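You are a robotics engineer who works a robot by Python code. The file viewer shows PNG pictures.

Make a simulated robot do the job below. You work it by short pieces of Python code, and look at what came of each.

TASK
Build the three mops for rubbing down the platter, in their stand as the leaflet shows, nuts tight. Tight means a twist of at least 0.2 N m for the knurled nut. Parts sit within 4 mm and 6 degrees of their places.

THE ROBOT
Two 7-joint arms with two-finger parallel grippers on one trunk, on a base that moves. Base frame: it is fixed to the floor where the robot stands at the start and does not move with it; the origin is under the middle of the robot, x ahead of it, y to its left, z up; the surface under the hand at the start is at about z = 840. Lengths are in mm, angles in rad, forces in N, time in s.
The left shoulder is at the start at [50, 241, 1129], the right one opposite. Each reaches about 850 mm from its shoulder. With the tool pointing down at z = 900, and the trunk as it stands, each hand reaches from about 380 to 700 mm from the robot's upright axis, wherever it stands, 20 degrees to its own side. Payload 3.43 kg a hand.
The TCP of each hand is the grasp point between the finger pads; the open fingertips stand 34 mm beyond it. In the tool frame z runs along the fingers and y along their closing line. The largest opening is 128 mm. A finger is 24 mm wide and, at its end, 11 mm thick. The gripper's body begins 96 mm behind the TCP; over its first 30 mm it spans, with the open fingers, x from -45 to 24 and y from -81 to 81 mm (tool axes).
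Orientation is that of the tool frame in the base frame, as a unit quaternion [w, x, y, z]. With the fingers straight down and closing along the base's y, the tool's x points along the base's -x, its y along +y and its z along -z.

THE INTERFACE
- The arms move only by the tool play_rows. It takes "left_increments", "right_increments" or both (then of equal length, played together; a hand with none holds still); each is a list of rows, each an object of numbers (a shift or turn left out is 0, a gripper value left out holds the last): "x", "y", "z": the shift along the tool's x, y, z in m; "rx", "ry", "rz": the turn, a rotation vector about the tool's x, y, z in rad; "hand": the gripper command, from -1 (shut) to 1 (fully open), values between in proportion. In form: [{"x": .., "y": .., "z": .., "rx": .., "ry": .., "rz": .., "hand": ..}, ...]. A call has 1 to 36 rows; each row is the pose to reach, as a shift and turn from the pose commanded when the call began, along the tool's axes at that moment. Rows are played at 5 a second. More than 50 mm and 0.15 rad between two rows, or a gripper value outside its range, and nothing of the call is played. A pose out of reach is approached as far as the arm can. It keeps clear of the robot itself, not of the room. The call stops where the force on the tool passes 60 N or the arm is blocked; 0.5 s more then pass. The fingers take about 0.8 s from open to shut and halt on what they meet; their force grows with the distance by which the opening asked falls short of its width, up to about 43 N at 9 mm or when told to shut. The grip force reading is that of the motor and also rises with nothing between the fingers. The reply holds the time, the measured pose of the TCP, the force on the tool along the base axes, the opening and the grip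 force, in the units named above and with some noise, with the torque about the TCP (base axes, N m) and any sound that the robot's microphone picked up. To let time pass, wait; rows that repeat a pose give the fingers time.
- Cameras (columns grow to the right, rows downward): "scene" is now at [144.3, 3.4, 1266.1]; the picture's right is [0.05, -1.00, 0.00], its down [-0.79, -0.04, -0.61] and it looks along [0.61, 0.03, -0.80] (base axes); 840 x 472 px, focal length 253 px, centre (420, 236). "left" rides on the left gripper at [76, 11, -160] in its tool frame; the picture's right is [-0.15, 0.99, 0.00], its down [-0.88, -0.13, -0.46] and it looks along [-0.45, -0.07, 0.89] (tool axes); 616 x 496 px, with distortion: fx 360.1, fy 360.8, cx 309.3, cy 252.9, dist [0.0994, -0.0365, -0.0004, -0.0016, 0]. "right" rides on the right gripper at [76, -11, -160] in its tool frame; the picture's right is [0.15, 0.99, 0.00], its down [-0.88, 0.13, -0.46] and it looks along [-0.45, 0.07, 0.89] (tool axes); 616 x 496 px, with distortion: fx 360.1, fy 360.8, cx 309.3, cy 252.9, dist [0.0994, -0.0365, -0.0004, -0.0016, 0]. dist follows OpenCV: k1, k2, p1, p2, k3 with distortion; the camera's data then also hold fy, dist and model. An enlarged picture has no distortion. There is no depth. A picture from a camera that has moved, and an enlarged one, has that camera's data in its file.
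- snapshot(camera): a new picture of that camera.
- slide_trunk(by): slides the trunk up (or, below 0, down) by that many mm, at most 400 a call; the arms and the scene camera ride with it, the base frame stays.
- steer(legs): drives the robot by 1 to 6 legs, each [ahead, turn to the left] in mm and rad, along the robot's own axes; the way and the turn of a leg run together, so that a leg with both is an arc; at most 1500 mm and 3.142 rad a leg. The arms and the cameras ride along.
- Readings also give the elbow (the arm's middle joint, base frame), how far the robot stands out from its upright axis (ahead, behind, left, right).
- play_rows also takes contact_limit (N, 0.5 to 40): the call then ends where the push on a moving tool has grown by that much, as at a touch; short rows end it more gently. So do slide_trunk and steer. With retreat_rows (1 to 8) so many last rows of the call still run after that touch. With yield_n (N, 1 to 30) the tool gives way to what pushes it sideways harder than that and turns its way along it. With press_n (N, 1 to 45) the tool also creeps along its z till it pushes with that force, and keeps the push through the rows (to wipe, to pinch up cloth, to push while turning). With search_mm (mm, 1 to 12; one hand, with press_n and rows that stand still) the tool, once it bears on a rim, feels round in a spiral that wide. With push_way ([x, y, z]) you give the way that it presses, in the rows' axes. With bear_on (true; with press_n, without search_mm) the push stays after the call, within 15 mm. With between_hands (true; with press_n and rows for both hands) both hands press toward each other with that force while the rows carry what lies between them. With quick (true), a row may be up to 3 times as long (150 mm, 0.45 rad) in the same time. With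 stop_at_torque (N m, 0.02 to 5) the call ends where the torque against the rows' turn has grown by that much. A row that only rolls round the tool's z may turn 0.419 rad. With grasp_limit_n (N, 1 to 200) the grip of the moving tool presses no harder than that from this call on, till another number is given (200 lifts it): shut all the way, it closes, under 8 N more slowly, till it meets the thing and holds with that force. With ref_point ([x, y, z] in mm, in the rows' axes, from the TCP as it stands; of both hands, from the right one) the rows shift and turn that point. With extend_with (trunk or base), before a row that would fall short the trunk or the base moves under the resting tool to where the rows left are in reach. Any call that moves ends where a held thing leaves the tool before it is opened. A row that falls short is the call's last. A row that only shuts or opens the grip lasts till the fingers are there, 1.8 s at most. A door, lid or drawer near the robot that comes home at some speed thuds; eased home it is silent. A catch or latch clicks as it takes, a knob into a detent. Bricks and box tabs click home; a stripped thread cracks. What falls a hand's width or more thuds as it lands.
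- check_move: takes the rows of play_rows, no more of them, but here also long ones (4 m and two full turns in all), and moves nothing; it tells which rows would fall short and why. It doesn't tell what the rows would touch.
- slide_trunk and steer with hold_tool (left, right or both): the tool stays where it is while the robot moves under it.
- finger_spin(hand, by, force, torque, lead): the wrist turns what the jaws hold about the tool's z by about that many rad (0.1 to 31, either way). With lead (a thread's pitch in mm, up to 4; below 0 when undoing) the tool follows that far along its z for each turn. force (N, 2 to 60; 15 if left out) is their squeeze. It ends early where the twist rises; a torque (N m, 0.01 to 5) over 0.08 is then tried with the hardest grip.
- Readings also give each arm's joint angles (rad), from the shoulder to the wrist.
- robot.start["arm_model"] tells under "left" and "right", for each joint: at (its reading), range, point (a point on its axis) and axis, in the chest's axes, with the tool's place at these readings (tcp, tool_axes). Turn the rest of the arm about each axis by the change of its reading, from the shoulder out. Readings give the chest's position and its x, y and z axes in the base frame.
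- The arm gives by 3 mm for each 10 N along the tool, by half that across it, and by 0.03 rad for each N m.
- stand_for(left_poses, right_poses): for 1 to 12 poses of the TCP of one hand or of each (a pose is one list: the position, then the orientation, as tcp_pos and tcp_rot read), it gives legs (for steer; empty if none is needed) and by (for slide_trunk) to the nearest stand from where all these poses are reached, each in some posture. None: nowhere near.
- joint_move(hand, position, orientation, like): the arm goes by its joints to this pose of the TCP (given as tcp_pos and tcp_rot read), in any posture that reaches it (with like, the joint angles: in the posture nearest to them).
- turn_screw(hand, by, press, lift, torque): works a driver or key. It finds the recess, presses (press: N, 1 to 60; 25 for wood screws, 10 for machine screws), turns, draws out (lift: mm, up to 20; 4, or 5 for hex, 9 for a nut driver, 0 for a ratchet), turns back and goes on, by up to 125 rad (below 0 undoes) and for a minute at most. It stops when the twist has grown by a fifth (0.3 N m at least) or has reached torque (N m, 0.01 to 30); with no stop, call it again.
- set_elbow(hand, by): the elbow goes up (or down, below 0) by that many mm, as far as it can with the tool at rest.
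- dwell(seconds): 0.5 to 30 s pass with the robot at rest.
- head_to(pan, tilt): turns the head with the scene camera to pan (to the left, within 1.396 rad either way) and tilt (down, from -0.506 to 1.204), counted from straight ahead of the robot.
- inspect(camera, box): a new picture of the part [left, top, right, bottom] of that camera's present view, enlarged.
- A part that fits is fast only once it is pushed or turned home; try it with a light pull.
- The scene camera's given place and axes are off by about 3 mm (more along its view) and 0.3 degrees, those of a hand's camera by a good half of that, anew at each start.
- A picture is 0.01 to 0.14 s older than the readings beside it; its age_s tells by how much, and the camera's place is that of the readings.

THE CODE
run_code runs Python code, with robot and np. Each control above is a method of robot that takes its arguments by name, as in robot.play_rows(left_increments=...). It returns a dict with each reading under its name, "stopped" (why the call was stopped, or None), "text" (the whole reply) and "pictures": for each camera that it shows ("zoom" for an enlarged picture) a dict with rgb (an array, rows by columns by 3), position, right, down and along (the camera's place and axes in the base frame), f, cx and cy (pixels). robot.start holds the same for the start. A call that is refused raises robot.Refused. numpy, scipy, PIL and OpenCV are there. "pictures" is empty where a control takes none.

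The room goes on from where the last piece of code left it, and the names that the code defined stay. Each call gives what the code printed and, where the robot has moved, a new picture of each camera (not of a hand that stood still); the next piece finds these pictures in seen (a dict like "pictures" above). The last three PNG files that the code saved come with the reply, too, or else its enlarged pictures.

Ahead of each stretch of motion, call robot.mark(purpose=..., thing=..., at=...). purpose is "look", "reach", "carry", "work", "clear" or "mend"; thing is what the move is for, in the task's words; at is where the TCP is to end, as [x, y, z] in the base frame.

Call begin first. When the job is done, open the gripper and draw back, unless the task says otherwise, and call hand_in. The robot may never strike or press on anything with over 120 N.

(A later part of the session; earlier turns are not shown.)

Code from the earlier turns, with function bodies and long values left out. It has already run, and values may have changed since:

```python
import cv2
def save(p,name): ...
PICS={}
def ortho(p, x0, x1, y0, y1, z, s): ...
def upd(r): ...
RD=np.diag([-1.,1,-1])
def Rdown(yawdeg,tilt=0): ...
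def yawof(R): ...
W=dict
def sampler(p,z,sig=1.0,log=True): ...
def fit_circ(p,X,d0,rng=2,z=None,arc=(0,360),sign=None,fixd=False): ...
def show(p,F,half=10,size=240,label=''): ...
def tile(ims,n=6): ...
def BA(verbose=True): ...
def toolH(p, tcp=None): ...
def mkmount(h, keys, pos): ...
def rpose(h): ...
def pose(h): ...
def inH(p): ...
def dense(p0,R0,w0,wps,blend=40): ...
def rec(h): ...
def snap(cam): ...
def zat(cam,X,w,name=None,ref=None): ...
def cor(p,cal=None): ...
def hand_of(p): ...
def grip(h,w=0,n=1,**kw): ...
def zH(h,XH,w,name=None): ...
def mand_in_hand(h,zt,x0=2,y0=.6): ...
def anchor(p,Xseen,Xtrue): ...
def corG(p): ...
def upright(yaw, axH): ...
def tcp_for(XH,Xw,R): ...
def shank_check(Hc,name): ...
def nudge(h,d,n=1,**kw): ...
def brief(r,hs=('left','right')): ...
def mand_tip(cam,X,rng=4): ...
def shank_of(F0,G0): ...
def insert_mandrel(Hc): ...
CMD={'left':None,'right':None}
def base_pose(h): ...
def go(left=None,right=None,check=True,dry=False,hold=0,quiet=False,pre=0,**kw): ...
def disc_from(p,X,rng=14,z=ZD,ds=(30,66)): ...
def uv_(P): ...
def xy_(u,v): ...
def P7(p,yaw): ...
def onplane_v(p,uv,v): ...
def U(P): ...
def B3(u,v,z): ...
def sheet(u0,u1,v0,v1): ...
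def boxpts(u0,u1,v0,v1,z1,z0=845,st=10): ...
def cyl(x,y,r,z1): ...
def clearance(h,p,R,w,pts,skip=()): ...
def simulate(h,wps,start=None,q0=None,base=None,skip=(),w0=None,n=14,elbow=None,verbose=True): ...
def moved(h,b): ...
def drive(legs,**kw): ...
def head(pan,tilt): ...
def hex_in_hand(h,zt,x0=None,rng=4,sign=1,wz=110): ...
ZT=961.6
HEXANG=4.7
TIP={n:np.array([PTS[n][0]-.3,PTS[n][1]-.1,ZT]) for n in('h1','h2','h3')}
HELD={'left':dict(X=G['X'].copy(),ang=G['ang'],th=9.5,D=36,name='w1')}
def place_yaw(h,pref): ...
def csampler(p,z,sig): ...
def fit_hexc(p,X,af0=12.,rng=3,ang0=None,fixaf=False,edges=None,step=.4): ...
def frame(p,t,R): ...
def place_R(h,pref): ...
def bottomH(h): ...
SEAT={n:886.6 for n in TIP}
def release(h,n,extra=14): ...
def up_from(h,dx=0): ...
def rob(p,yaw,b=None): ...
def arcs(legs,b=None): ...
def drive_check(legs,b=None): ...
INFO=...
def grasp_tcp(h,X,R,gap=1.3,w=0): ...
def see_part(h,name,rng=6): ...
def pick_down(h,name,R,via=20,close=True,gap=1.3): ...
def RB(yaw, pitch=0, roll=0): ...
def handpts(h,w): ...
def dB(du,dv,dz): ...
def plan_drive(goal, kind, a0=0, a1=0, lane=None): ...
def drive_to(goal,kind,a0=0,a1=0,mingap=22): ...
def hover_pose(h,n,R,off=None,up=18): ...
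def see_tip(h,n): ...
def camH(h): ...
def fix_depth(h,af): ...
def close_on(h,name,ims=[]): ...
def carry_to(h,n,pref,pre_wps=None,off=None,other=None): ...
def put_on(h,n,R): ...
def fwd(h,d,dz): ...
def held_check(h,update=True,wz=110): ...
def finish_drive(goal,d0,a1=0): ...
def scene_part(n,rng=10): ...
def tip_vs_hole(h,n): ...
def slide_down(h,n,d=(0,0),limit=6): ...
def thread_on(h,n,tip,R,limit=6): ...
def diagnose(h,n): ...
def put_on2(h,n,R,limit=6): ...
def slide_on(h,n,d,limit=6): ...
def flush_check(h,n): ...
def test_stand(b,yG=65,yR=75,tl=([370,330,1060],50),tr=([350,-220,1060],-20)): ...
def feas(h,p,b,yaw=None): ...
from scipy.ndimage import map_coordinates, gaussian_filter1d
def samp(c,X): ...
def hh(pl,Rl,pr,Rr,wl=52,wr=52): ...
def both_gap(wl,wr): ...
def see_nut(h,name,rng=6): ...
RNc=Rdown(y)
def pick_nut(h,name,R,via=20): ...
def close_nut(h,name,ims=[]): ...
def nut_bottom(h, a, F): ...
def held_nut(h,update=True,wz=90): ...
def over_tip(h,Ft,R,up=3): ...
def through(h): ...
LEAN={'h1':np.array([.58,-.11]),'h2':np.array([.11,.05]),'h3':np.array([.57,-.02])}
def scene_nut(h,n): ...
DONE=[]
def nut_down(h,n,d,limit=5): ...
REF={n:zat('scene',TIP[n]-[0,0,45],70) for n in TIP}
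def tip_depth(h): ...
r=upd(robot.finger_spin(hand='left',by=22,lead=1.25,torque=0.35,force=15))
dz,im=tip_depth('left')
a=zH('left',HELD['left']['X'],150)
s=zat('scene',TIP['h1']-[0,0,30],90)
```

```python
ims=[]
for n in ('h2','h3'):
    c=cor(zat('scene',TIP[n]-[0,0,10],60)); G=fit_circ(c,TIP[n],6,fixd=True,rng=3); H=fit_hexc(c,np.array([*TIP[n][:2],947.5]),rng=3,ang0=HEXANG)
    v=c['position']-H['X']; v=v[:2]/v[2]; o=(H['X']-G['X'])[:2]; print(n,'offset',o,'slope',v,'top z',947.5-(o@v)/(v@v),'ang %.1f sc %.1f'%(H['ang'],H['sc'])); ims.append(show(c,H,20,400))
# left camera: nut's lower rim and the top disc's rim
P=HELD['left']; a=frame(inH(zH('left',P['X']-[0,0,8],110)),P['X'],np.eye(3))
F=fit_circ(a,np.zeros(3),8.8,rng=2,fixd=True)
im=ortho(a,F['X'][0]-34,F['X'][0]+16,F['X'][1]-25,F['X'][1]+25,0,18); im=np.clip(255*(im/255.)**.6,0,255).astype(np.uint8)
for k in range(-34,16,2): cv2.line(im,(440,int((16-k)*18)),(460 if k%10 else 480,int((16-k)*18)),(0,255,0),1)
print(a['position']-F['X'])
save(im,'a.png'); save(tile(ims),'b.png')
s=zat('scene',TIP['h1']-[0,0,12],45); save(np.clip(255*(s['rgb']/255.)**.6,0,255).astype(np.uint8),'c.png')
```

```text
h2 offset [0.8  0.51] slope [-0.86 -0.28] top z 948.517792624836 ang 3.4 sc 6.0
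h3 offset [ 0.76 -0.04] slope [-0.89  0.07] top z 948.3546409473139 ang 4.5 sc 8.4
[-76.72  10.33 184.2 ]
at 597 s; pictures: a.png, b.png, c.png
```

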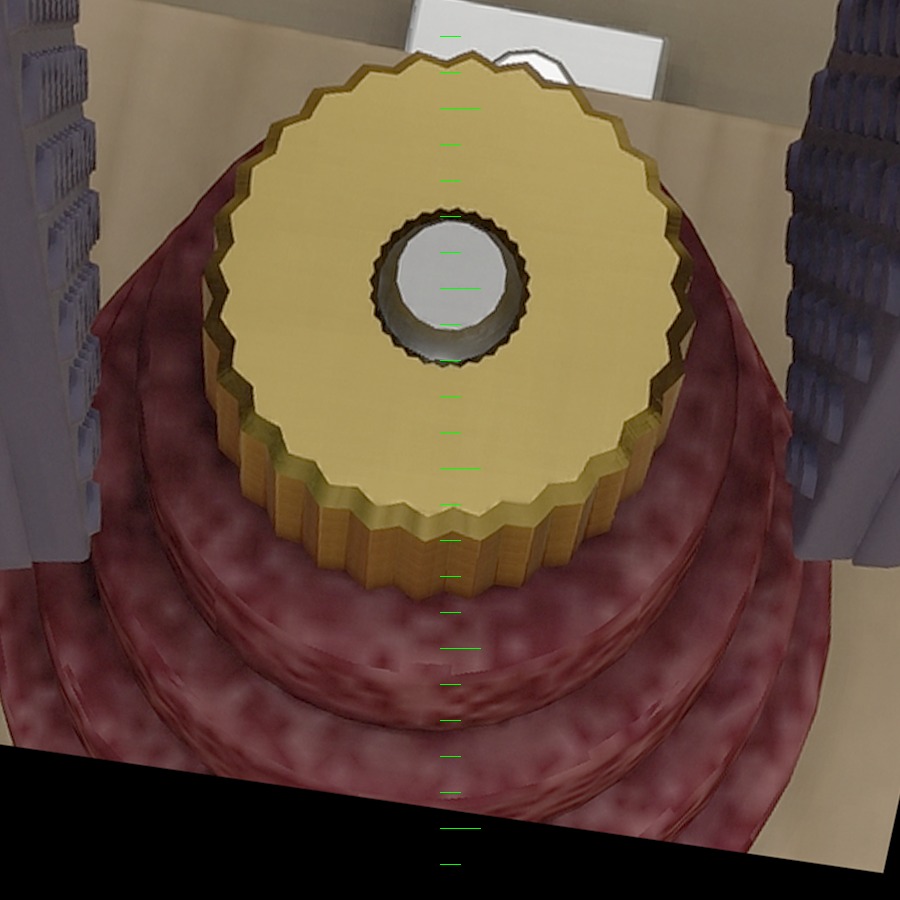

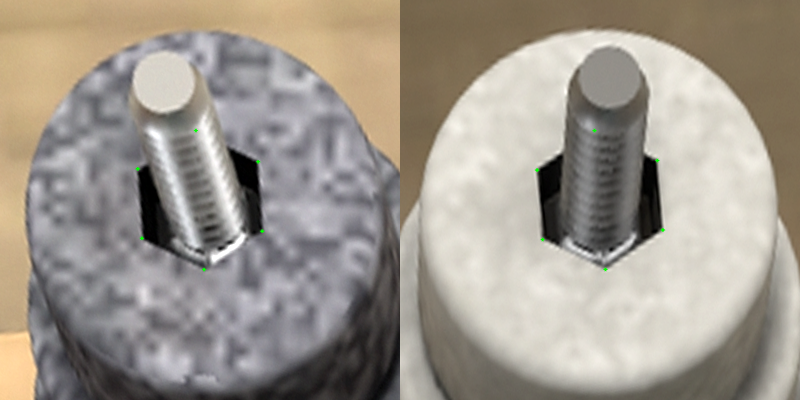

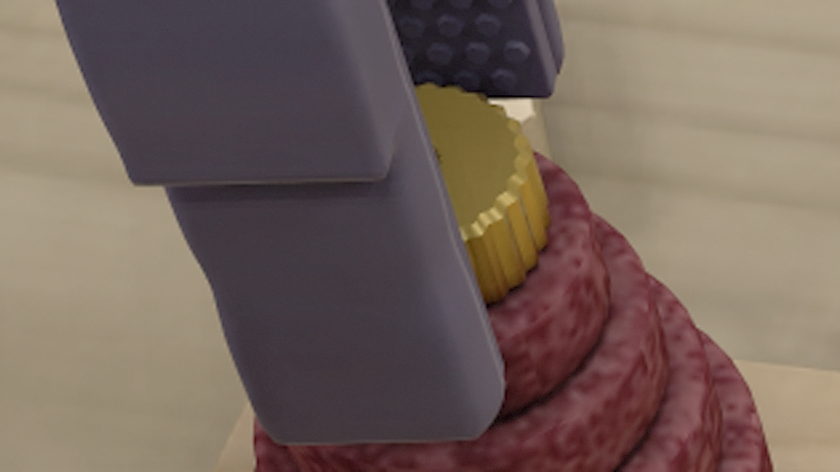

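```python
def tip_phase(c,X,N=(12,14,16,18,20,24),sign=-1,rng=6):
    G=fit_circ(c,X,6,fixd=True,rng=rng); G=fit_circ(c,G['X'],6,rng=.25)
    a=np.radians(np.arange(0,360,1.)); rr=np.linspace(G['d']/2-.3,G['d']/2+.3,61)
    Xs=np.stack(np.broadcast_arrays(G['X'][0]+rr[None]*np.cos(a)[:,None],G['X'][1]+rr[None]*np.sin(a)[:,None],np.full((1,1),X[2])),-1)
    s=gaussian_filter1d(samp(c,Xs),2,axis=1); g=np.abs(np.diff(s,axis=1))**3; e=(g*((rr[1:]+rr[:-1])/2)).sum(1)/g.sum(1)
    out={n:(round(float(abs((e*np.exp(1j*n*a)).mean())*1000),1),round(float(np.degrees(np.angle((e*np.exp(1j*n*a)).mean()))/n),1)) for n in N}
    return G,out
c=cor(zat('left',TIP['h1'],40)); print(tip_phase(c,TIP['h1']))
for k in ('r7_h2','r8_h2','r10_h3'):
    try: print(k,tip_phase(cor(PICS[k]),TIP[k[-2:]]))
    except Exception as e: print(k,e)
# stack texture against the reference taken after the first stroke
def ring(c,X,r0,r1,z):
    a=np.radians(np.arange(0,360,.25)); rr=np.linspace(r0,r1,24)
    return samp(c,np.stack(np.broadcast_arrays(X[0]+rr[:,None]*np.cos(a),X[1]+rr[:,None]*np.sin(a),np.full((1,1),z)),-1))
now=zat('scene',TIP['h1']-[0,0,45],70)
g=lambda p:np.clip(255*(p['rgb']/255.)**.55,0,255).astype(np.uint8)
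save(np.vstack([g(REF['h1']),g(now)]),'a.png')
```

```text
({'X': array([387.62, 153.18, 961.6 ]), 'd': np.float64(6.055975702111001), 'sc': np.float64(9.909080293580764)}, {12: (1.0, 14.5), 14: (0.6, 5.1), 16: (10.8, -0.9), 18: (0.5, 8.1), 20: (0.8, -6.2), 24: (0.7, -4.2)})
code151:5: RuntimeWarning: invalid value encountered in divide
  s=gaussian_filter1d(samp(c,Xs),2,axis=1); g=np.abs(np.diff(s,axis=1))**3; e=(g*((rr[1:]+rr[:-1])/2)).sum(1)/g.sum(1)
r7_h2 ({'X': array([396.98,  31.91, 961.6 ]), 'd': np.float64(6.045899667796047), 'sc': np.float64(0.9948894062832184)}, {12: (nan, nan), 14: (nan, nan), 16: (nan, nan), 18: (nan, nan), 20: (nan, nan), 24: (nan, nan)})
r8_h2 ({'X': array([396.95,  37.49, 961.6 ]), 'd': np.float64(4.865731295197497), 'sc': np.float64(2.1439817037194353)}, {12: (11.8, -11.7), 14: (21.1, -11.6), 16: (11.9, -7.4), 18: (5.3, 1.0), 20: (3.2, 7.8), 24: (9.3, 4.9)})
r10_h3 ({'X': array([404.53, -77.96, 961.6 ]), 'd': np.float64(5.983725611650618), 'sc': np.float64(2.027649636112442)}, {12: (14.9, 14.9), 14: (13.5, -2.1), 16: (1.8, -4.3), 18: (13.1, -6.7), 20: (2.5, -8.9), 24: (3.2, -0.2)})
at 597 s; pictures: a.png
```

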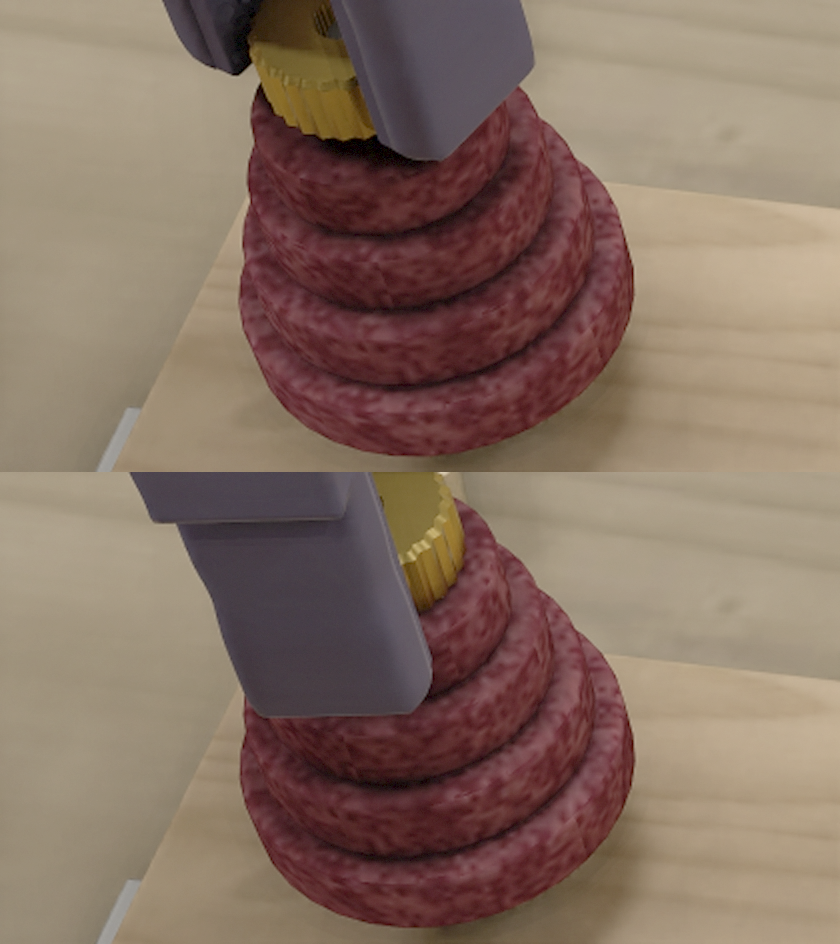

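```python
DISC=[(30,897.4),(26,910.1),(22,922.9),(18,935.6)]
def unwrap(c,X,r,z0,z1,a):
    z=np.linspace(z0,z1,24)
    return samp(c,np.stack(np.broadcast_arrays(X[0]+r*np.cos(a)[None],X[1]+r*np.sin(a)[None],z[:,None]),-1))
from scipy.ndimage import gaussian_filter
def stack_turn(p0,p1,n,arc=(-35,55),rng=(-25,10)):
    c0,c1=cor(p0),cor(p1); X=TIP[n][:2]+LEAN[n]; v=c0['position'][:2]-X; a0=np.arctan2(v[1],v[0]); out=[]
    for r,z in DISC:
        a=a0+np.radians(np.arange(arc[0],arc[1],.25)); hp=lambda s:gaussian_filter(s,.8)-gaussian_filter(s,(5,14))
        B=hp(unwrap(c1,X,r,z+3,z+11,a)); best=[]
        for d in np.arange(rng[0],rng[1],.25):
            for dz in (-.7,0,.7):
                A=hp(unwrap(c0,X,r,z+3+dz,z+11+dz,a-np.radians(d))); best.append((np.corrcoef(A.ravel(),B.ravel())[0,1],d))
        m=max(best); out.append((round(float(m[1]),1),round(float(m[0]),2)))
    return out
print(stack_turn(REF['h1'],now,'h1',arc=(-10,50)))
```

```text
[(-7.8, 0.98), (-10.0, 0.97), (-14.2, 0.96), (-19.0, 0.38)]
at 597 s; pictures: none, as the robot has not moved
```

```python
def knurl(h):
    P=HELD[h]; t,R=pose(h); top=t+(R@RD)@P['X']; c=cor(zat(h,top,80)); F=fit_circ(c,top,8.8,rng=2.5,fixd=True)
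    a=np.radians(np.arange(0,360,.5)); rr=np.linspace(4.1,4.7,13)
    s=samp(c,np.stack(np.broadcast_arrays(F['X'][0]+rr[None]*np.cos(a)[:,None],F['X'][1]+rr[None]*np.sin(a)[:,None],np.full((1,1),top[2])),-1)).mean(1)
    A={n:(s*np.exp(1j*n*a)).mean() for n in (26,28,30,32)}; n=max(A,key=lambda n:abs(A[n]))
    G,o=tip_phase(c,np.array([*F['X'][:2],ZT]),N=(16,),rng=1.5)
    print('knurl n',n,'phase %.1f'%(np.degrees(np.angle(A[n]))/n),'tip',o,'hand yaw %.1f'%yawof(R))
knurl('left')
robot.mark(purpose='work',thing='knurled nut on the COARSE mandrel',at=[390,151,985])
r=grip('left',0,grasp_limit_n=40); CMD['left']=None; brief(r,['left']); y0=yawof(pose('left')[1])
r=upd(robot.play_rows(left_increments=[dict(rz=.025*k) for k in range(1,9)],stop_at_torque=0.3)); brief(r,['left']); print('turned',yawof(pose('left')[1])-y0)
knurl('left')
```

```text
knurl n 28 phase 3.8 tip {16: (11.9, -0.5)} hand yaw 105.8
left [389.6 151.  984.9] yaw 105.84 z [-0.0037, 0.0103] w 25.8 gf 42.4 F [0.5, 0.6, 0.0] T [-0.02, 0.0, -0.01] q [1.419, 0.689, -1.086, 1.871, -1.571, 1.984, -0.253] elb [231.8, 374.5, 1101.7]
t 597.5 base [-13.7, -78.8, 0.117] chest z 1131.2 stopped None []
left [389.7 151.1 984.9] yaw 94.61 z [-0.0059, 0.0073] w 25.8 gf 43.5 F [-1.6, -1.6, -0.1] T [0.0, -0.08, 0.2] q [1.627, 0.747, -1.351, 1.869, -1.452, 1.815, -0.461] elb [223.5, 386.8, 1147.8]
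t 600.7 base [-13.7, -78.8, 0.117] chest z 1130.7 stopped None []
turned -11.234442772042613
knurl n 28 phase -5.6 tip {16: (11.6, -6.4)} hand yaw 94.6
at 601 s; pictures: scene, left, 1736_zoom.png, 1745_zoom.png
```

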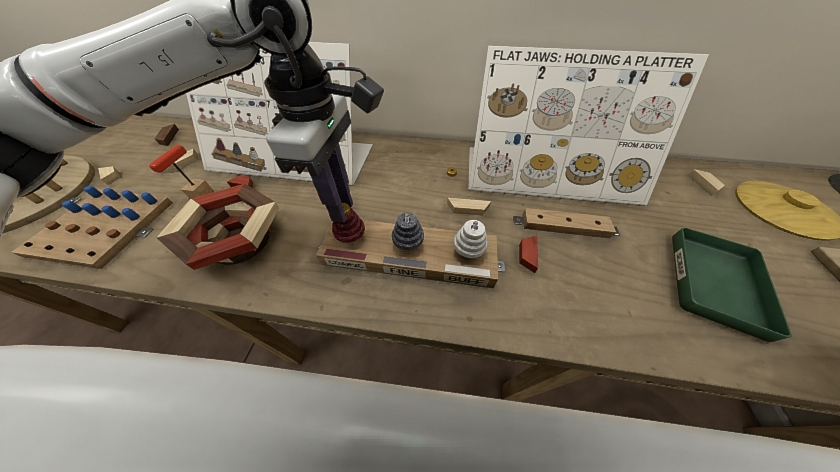

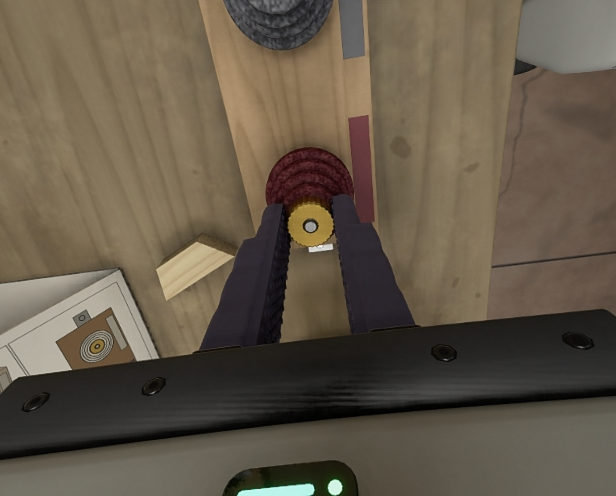

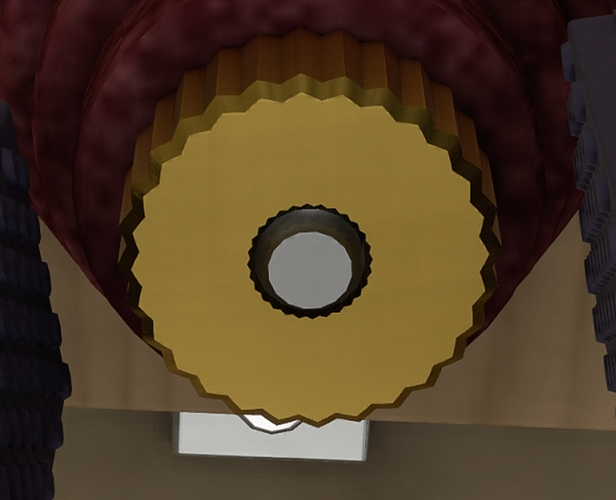

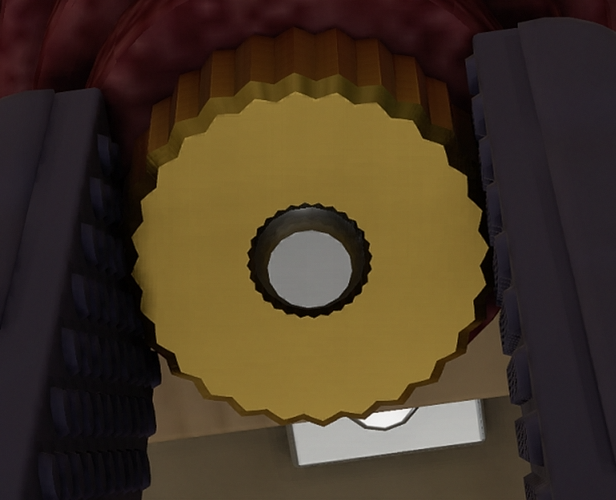

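```python
def twist(h,ang,tq,step=.025):
    y0=yawof(pose(h)[1]); n=int(round(abs(ang)/step))
    r=upd(robot.play_rows(**{h+'_increments':[dict(rz=ang*k/n) for k in range(1,n+1)]},stop_at_torque=tq)); CMD[h]=None; brief(r,[h])
    print('turned %.1f'%((yawof(pose(h)[1])-y0+180)%360-180)); return r
r=twist('left',.3,.18); knurl('left')
T_=[upd(robot.snapshot(camera='scene')).get('left_wrist_torque') for _ in range(3)]; print(T_)
```

```text
left [389.7 151.2 984.9] yaw 77.48 z [-0.0043, 0.0058] w 24.5 gf 42.8 F [-1.1, 0.5, 0.1] T [0.01, -0.19, 0.18] q [1.646, 0.754, -1.388, 1.874, -1.445, 1.785, -0.766] elb [224.8, 390.3, 1157.0]
t 603.3 base [-13.7, -78.8, 0.117] chest z 1134.2 stopped None []
turned -17.1
knurl n 28 phase 5.4 tip {16: (11.2, -5.1)} hand yaw 77.5
[None, None, None]
at 603 s; pictures: scene, left, 1753_zoom.png
```

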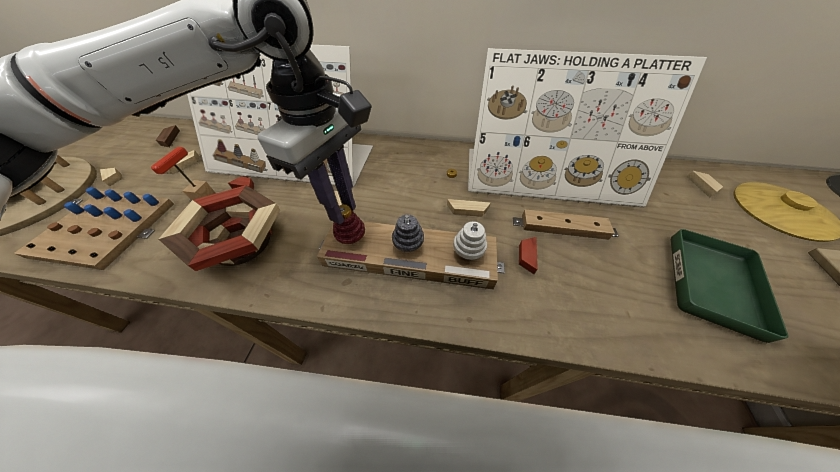

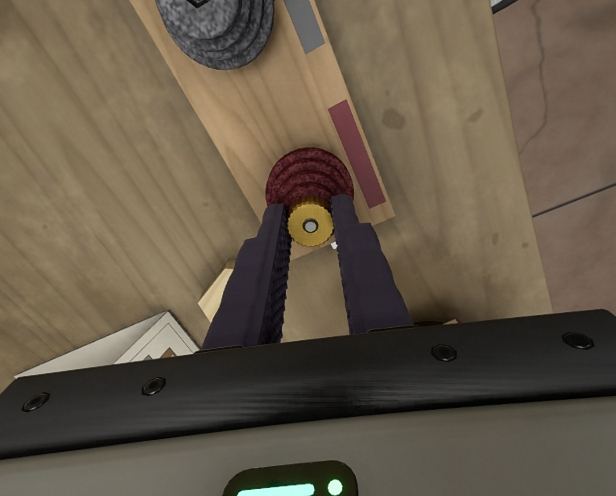

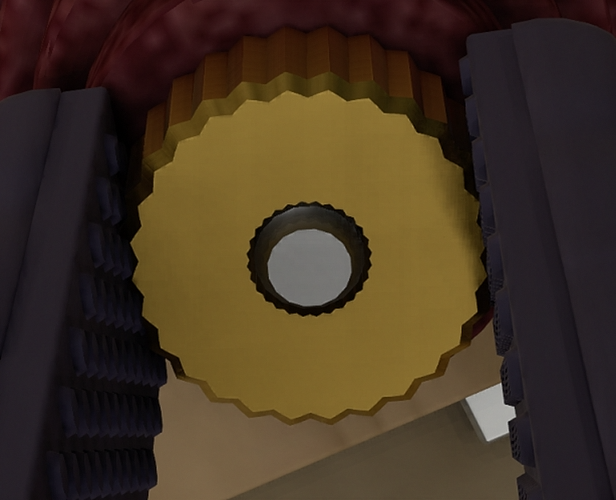

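```python
r=twist('left',.1,.2); knurl('left')
print(r['text'])
```

```text
left [389.7 151.3 984.9] yaw 72.01 z [-0.0009, 0.005] w 24.4 gf 43.0 F [-2.1, -1.2, 0.2] T [-0.03, -0.2, 0.25] q [1.641, 0.756, -1.381, 1.874, -1.449, 1.787, -0.859] elb [220.3, 388.2, 1154.7]
t 604.7 base [-13.7, -78.8, 0.117] chest z 1134.2 stopped None []
turned -5.5
knurl n 28 phase 1.5 tip {16: (11.6, -7.1)} hand yaw 72.0
time_s: 604.7
left_tcp_pos: [389.7, 151.3, 984.9]
left_tcp_rot: [0.0, -0.588, 0.809, 0.004]
left_ft_force: [-2.1, -1.2, 0.2]
left_wrist_torque: [-0.03, -0.2, 0.25]
left_gripper_width: 24.4
left_grip_force: 43.0
left_joint angles: [1.641, 0.756, -1.381, 1.874, -1.449, 1.787, -0.859]
left_elbow: [220.3, 388.2, 1154.7]
right_tcp_pos: [356.2, -706.6, 926.7]
right_tcp_rot: [-0.001, 0.608, 0.794, 0.001]
right_ft_force: [0.9, 0.0, -0.1]
right_wrist_torque: [0.0, -0.01, 0.0]
right_gripper_width: 52.4
right_grip_force: 0.1
right_joint angles: [1.778, 1.721, -1.646, 1.391, -1.621, 1.695, -2.056]
right_elbow: [72.8, -624.5, 1128.3]
left joints allow a turn about the tool's z of: [2.094, -3.84]
trunk travel left (down, up): [-302.0, 99.0]
robot x, y, heading: [-13.7, -78.8, 0.117]
stands out: [498.0, 280.0, 504.0, 713.0]
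chest position: [-15.8, -80.0, 1134.2]
chest axes: [[0.9936, 0.1129, 0.0002], [-0.1129, 0.9936, 0.0], [-0.0002, 0.0, 1.0]]
head pan, tilt: [0.119, 0.901]
at 605 s; pictures: scene, left, 1764_zoom.png
```

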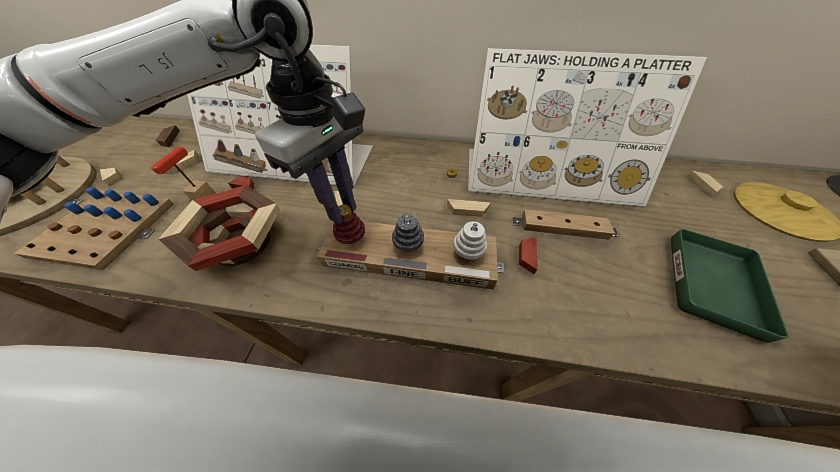

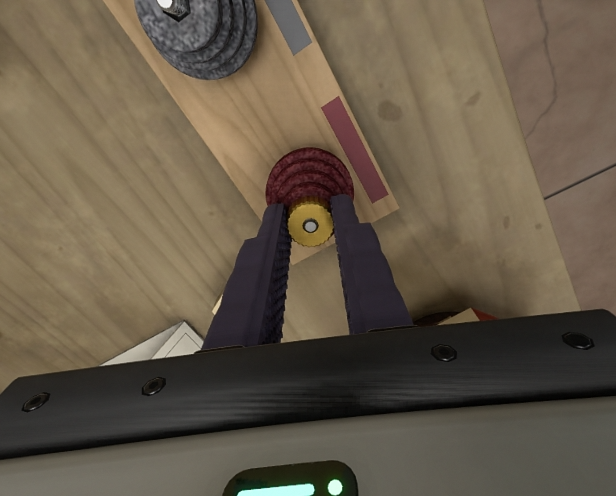

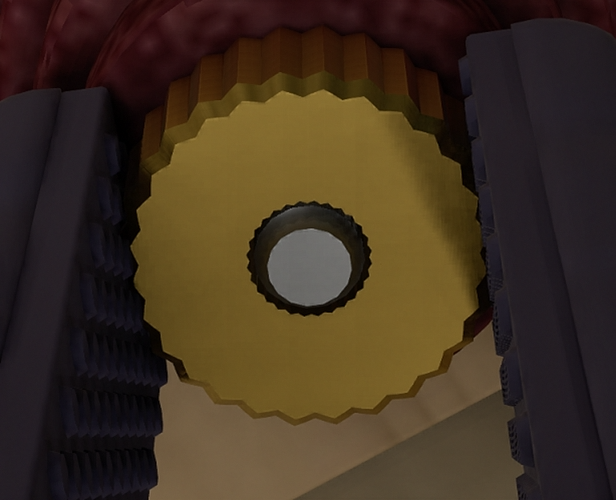

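```python
r=twist('left',.6,.17,step=.03); knurl('left'); dz,im=tip_depth('left')
```

```text
left [389.7 151.2 985.2] yaw 51.07 z [0.0012, 0.0071] w 25.2 gf 43.0 F [0.6, -1.3, 0.8] T [0.06, 0.0, 0.35] q [1.627, 0.754, -1.361, 1.88, -1.459, 1.799, -1.218] elb [221.2, 388.0, 1150.3]
t 609.8 base [-13.7, -78.8, 0.117] chest z 1134.2 stopped stopped in row 14 (left hand): the torque grew by the amount asked; the commanded pose is now the measured one ['stopped in row 14 (left hand): the torque grew by the amount asked; the commanded pose is now the measured one']
turned -20.9
knurl n 28 phase -2.1 tip {16: (12.4, -10.4)} hand yaw 51.1
hole [ 0.68 -0.06] sc 7.1 tip offset [ 0.69 -0.08] tip above the nut top 1.66 sc 8.0
at 610 s; pictures: scene, left, 1772_zoom.png, 1774_zoom.png
```

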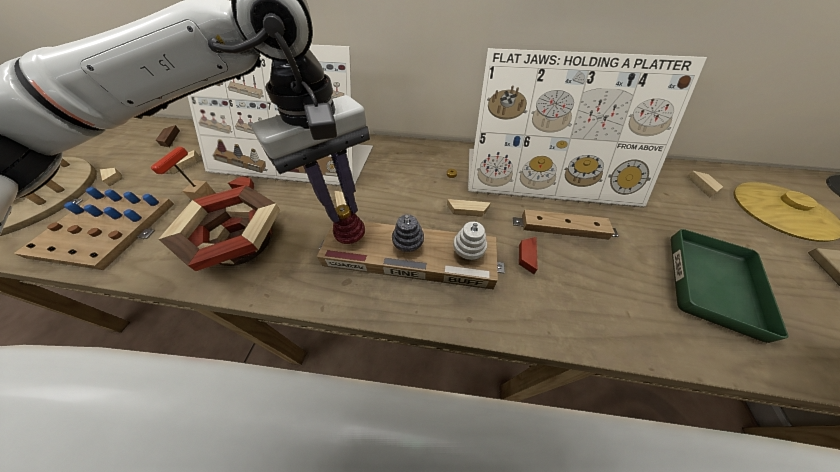

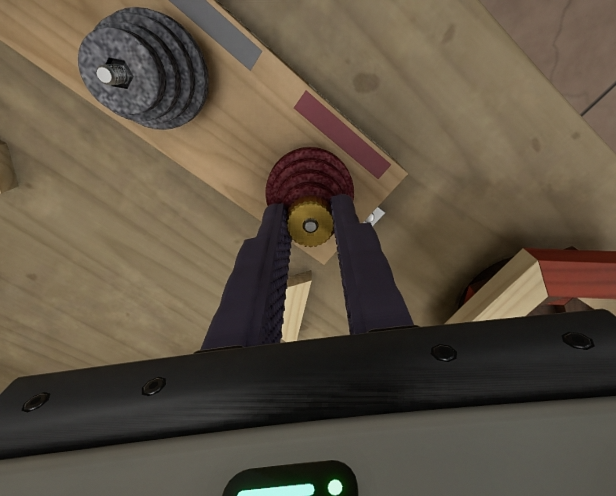

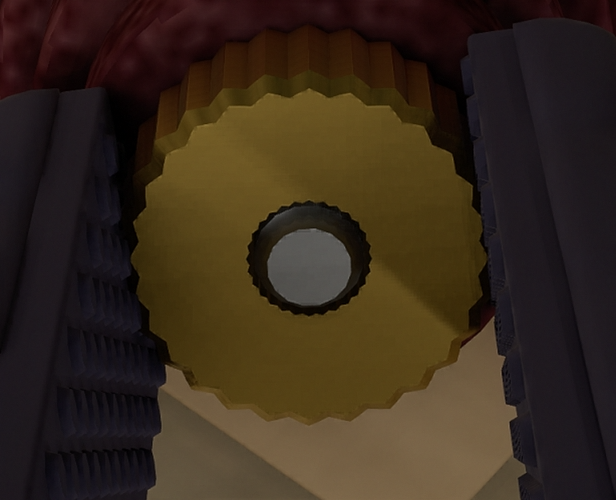

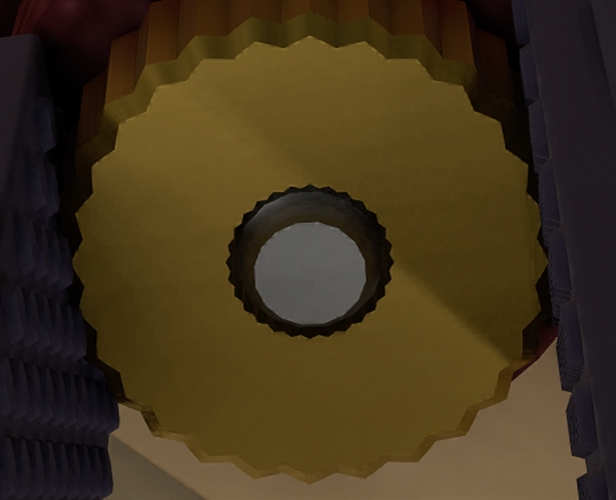

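```python
r=upd(robot.play_rows(left_increments=[dict(rz=-v) for v in (.05,.12,.19,.25,.29,.30)])); CMD['left']=None; brief(r,['left'])
knurl('left')
```

```text
left [389.7 151.5 985. ] yaw 67.73 z [-0.0006, 0.0079] w 25.0 gf 42.8 F [-0.1, -0.4, -0.5] T [0.0, 0.0, -0.01] q [1.628, 0.754, -1.365, 1.878, -1.456, 1.799, -0.93] elb [221.8, 384.9, 1153.3]
t 611.6 base [-13.7, -78.8, 0.117] chest z 1134.2 stopped None []
knurl n 28 phase 1.3 tip {16: (11.4, 6.7)} hand yaw 67.7
at 612 s; pictures: scene, left, 1780_zoom.png
```

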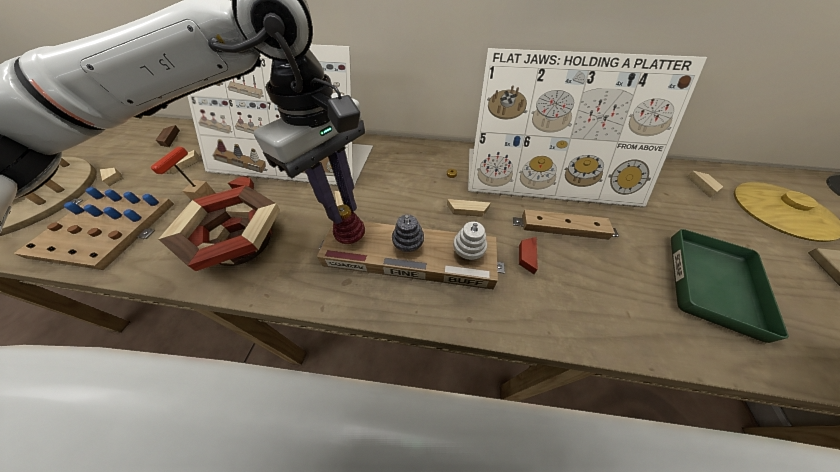

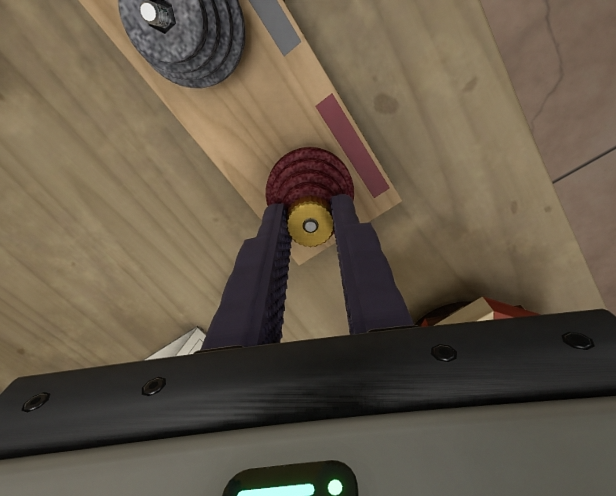

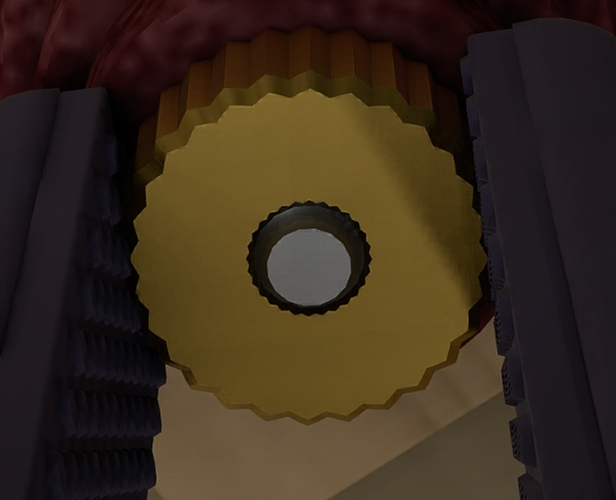

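```python
pT,RT=rob([440,290,1050],105); print(pT,yawof(RT))
robot.mark(purpose='clear',thing='knurled nut on the COARSE mandrel',at=pT.round().tolist())
HELD.pop('left'); grip('left',46); CMD['left']=None; DONE.append('h1')
wl=[up_from('left'),W(p=pT,R=RT,w=50)]
simulate('left',wl,n=10,skip=('h1',))
r=go(left=wl)
if r and not r['stopped']:
    GRIPN=30; NG=2.2
    ok=pick_nut('right','Nc',RNc); print(ok)
s=zat('scene',TIP['h1']-[0,0,30],90); save(s['rgb'],'b.png')
```

```text
[ 389.44  260.58 1050.  ] 111.70360620303065
left ikerr 0.0 margin 0.07 q [ 1.76  0.97 -1.33  1.75 -1.39  1.94 -0.48] elb [ 166.  429. 1175.] {}
left [ 388.4  260.4 1049.7] yaw 112.01 z [0.0001, -0.0047] w 50.1 gf 0.0 F [0.3, 0.8, -0.9] T [-0.02, 0.0, 0.0] q [1.84, 0.979, -1.445, 1.754, -1.347, 1.88, -0.48] elb [161.1, 432.5, 1188.0]
t 615.2 base [-13.7, -78.8, 0.117] chest z 1137.5 stopped None []
  err [-1.04 -0.18 -0.3 ] [-4.7 -0.1  5.3]
see Nc [ 354.65 -711.4   851.  ] d [-1.86 -0.86] dia 8.70 sc 9.4
right [ 354.3 -711.2  875.4] yaw -74.84 z [-0.0018, 0.0048] w 52.4 gf 0.1 F [0.6, -0.2, 0.4] T [0.0, -0.05, 0.01] q [1.688, 1.728, -1.747, 1.384, -1.574, 1.511, -2.066] elb [69.3, -626.0, 1132.4]
t 616.6 base [-13.7, -78.8, 0.117] chest z 1137.5 stopped None []
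  err [ 0.59 -0.58 -0.5 ] [4.8 1.8 2.7]
see Nc [ 355.42 -712.35  851.  ] d [ 0.77 -0.95] dia 8.75 sc 7.4
in hand [  1.53   0.79 -24.39] FC [  1.    0.7 -34. ] overlap 9.6
width 25.0 gf 28.3 F [0.7, -0.4, 0.0]
held Nc moved [0.11 0.09] dia 8.78 sc 7.8
True
at 618 s; pictures: scene, right, left, a.png, b.png
```

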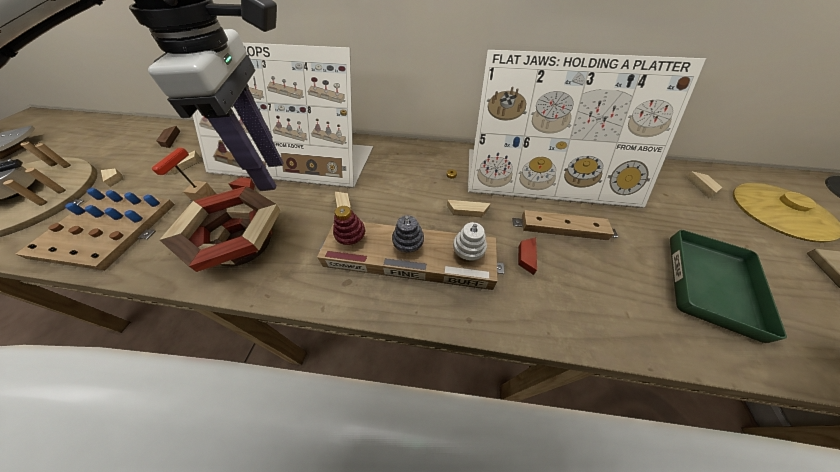

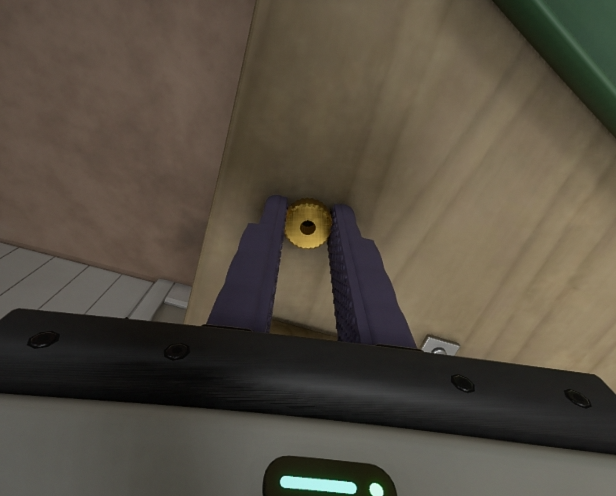

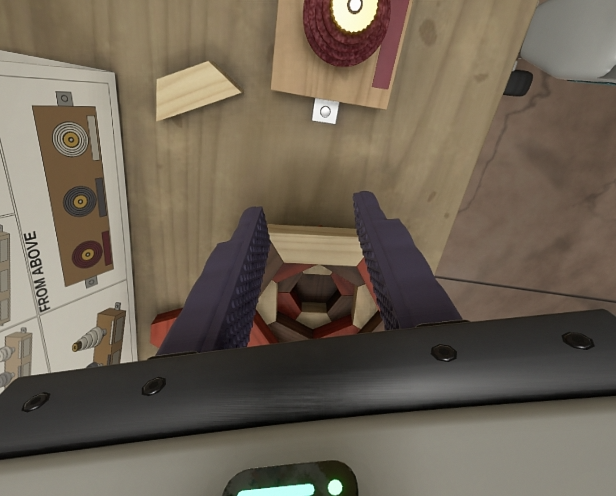

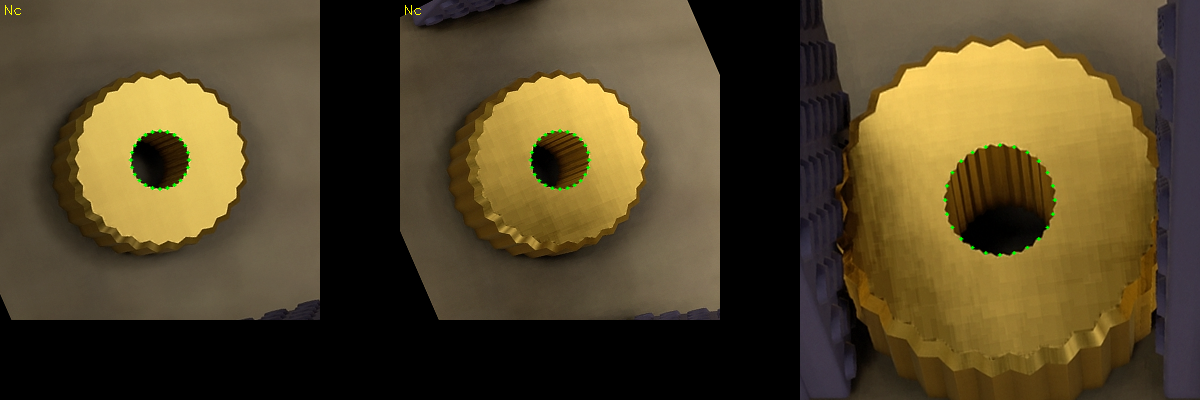

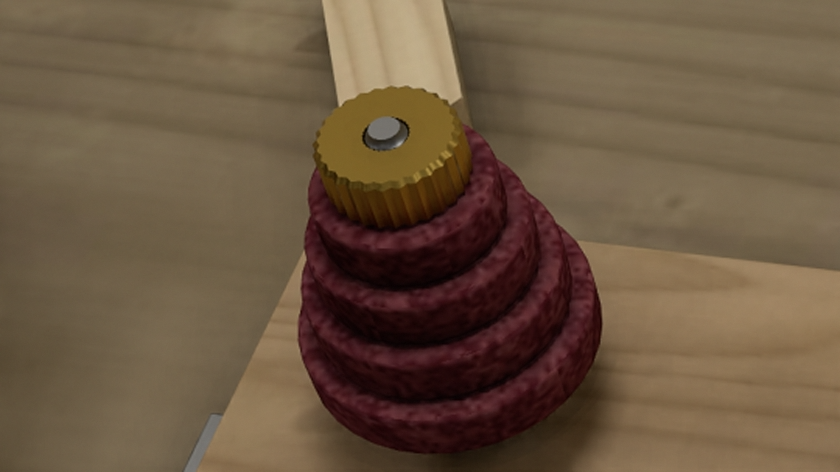

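```python
for n in SEAT: SEAT[n]=948.4
INFO['Nb']=(27.6,11.5); HELD['right']['th']=11.5
RN=Rdown(35); hp=hover_pose('right','h3',RN,up=16); t,_=pose('right')
wr=[W(p=t+[0,0,60],R=Rdown(-72),v=26,b=35),W(p=[400,-430,hp[2]+4],R=Rdown(-25),b=110),W(p=hp,R=RN)]
q,st=simulate('right',wr,n=30); tp=tcp_for(bottomH('right'),TIP['h3'],RN)
simulate('right',[W(p=tp-[0,0,12]),W(R=Rdown(-60),b=0),W(R=Rdown(-150),b=0),W(R=Rdown(-245))],start=st,q0=q,n=24,skip=('h3',))
robot.mark(purpose='carry',thing='knurled nut onto the BUFF mandrel',at=(tp-[0,0,7]).round().tolist())
r=go(right=wr,hold=1)
F,a,im=held_nut('right'); Ft,im2=see_tip('right','h3'); Bm=nut_bottom('right',a,F); print('bottom-top',(Bm['X']-F['X'])[:2],Bm['sc'])
print('phase',tip_phase(cor(zat('right',Ft['X'],50)),Ft['X'],N=(16,),rng=1)[1])
save(tile([im,show(a,Bm,16,400),im2]),'a.png')
```

```text
right ikerr 0.0 margin 0.15 q [ 1.78  0.31 -1.49  1.59 -1.36  1.71 -2.34] elb [ 363. -355. 1203.] {'tray': (45, 'hand', [360.0, -674.0, 946.0]), 'h3': (18, 'hand', [429.0, -66.0, 1013.0])}
right ikerr 0.0 margin 0.29 q [ 2.09  0.32 -1.93  1.73 -1.1   1.34  2.51] elb [ 333. -364. 1280.] {}
right [ 429.4  -65.6 1013.3] yaw 35.03 z [-0.0018, 0.0002] w 25.0 gf 28.3 F [-0.4, 0.1, -0.9] T [0.02, 0.0, 0.01] q [1.782, 0.305, -1.482, 1.573, -1.365, 1.721, -2.349] elb [365.7, -354.5, 1200.2]
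t 622.4 base [-13.7, -78.8, 0.117] chest z 1136.0 stopped None []
  err [ 0.78  0.16 -0.19] [0.2 1.8 0.5]
held Nc moved [-0.04 -0.  ] dia 8.81 sc 4.5
tip h3 [407.85 -77.52 961.6 ] d [-2.16  0.31] sc 5.7
bottom-top [-0.09  0.  ] 6.116591477623504
phase {16: (9.0, 4.5)}
at 622 s; pictures: scene, right, a.png
```

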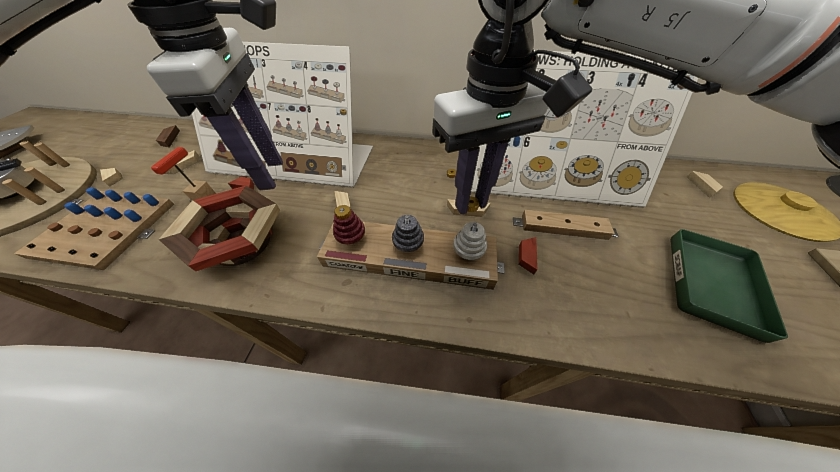

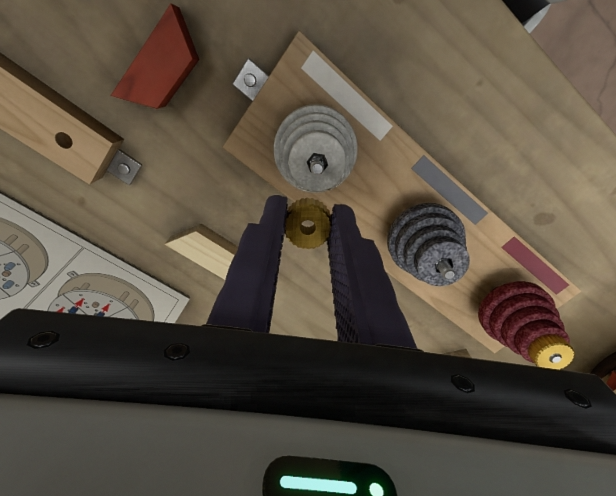

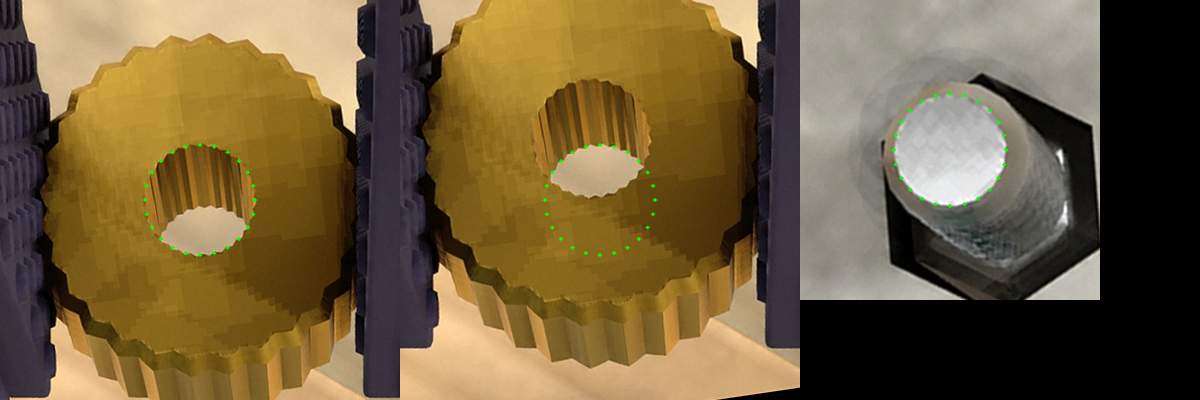

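```python
def through2(h,n):
    P=HELD[h]; t,R=pose(h); Rh=R@RD; Bh=bottomH(h); zb=(t+Rh@Bh)[2]
    a=frame(inH(zH(h,P['X'],50)),Bh,np.eye(3))
    G=fit_circ(a,np.array([0,0,ZT-zb]),6,rng=1.5,arc=(-25,25),fixd=True,sign=1)
    dh=(Rh@np.array([*G['X'][:2],0]))[:2]; vh=Rh@a['position']; vh=vh[:2]/vh[2]
    print('gap %.1f'%(zb-ZT),'tip in hand',G['X'][:2],'sc %.1f'%G['sc'],'world',dh)
    ds,vs,im2=scene_nut(h,n)
    A=np.array([[1,0,vh[0]],[0,1,vh[1]],[1,0,vs[0]],[0,1,vs[1]]]); sol=np.linalg.lstsq(A,np.r_[dh,ds],rcond=None)[0]
    print('sol',sol,'res %.2f'%np.abs(A@sol-np.r_[dh,ds]).max())
    save(tile([show(a,G,8,640),im2]),'a.png'); return sol
d0=over_tip('right',Ft,RN,up=2.5); sol=through2('right','h3')
```

```text
by readings [ 0.13 -0.52  1.91]
gap 1.9 tip in hand [0.66 0.03] sc 7.3 world [0.53 0.4 ]
scene: tip-hole [-0.46  0.95] sc 3.0 drift [-0.07  0.07] slope [-0.94  0.08]
sol [0.98 0.82 1.53] res 0.01
at 624 s; pictures: scene, right, a.png
```

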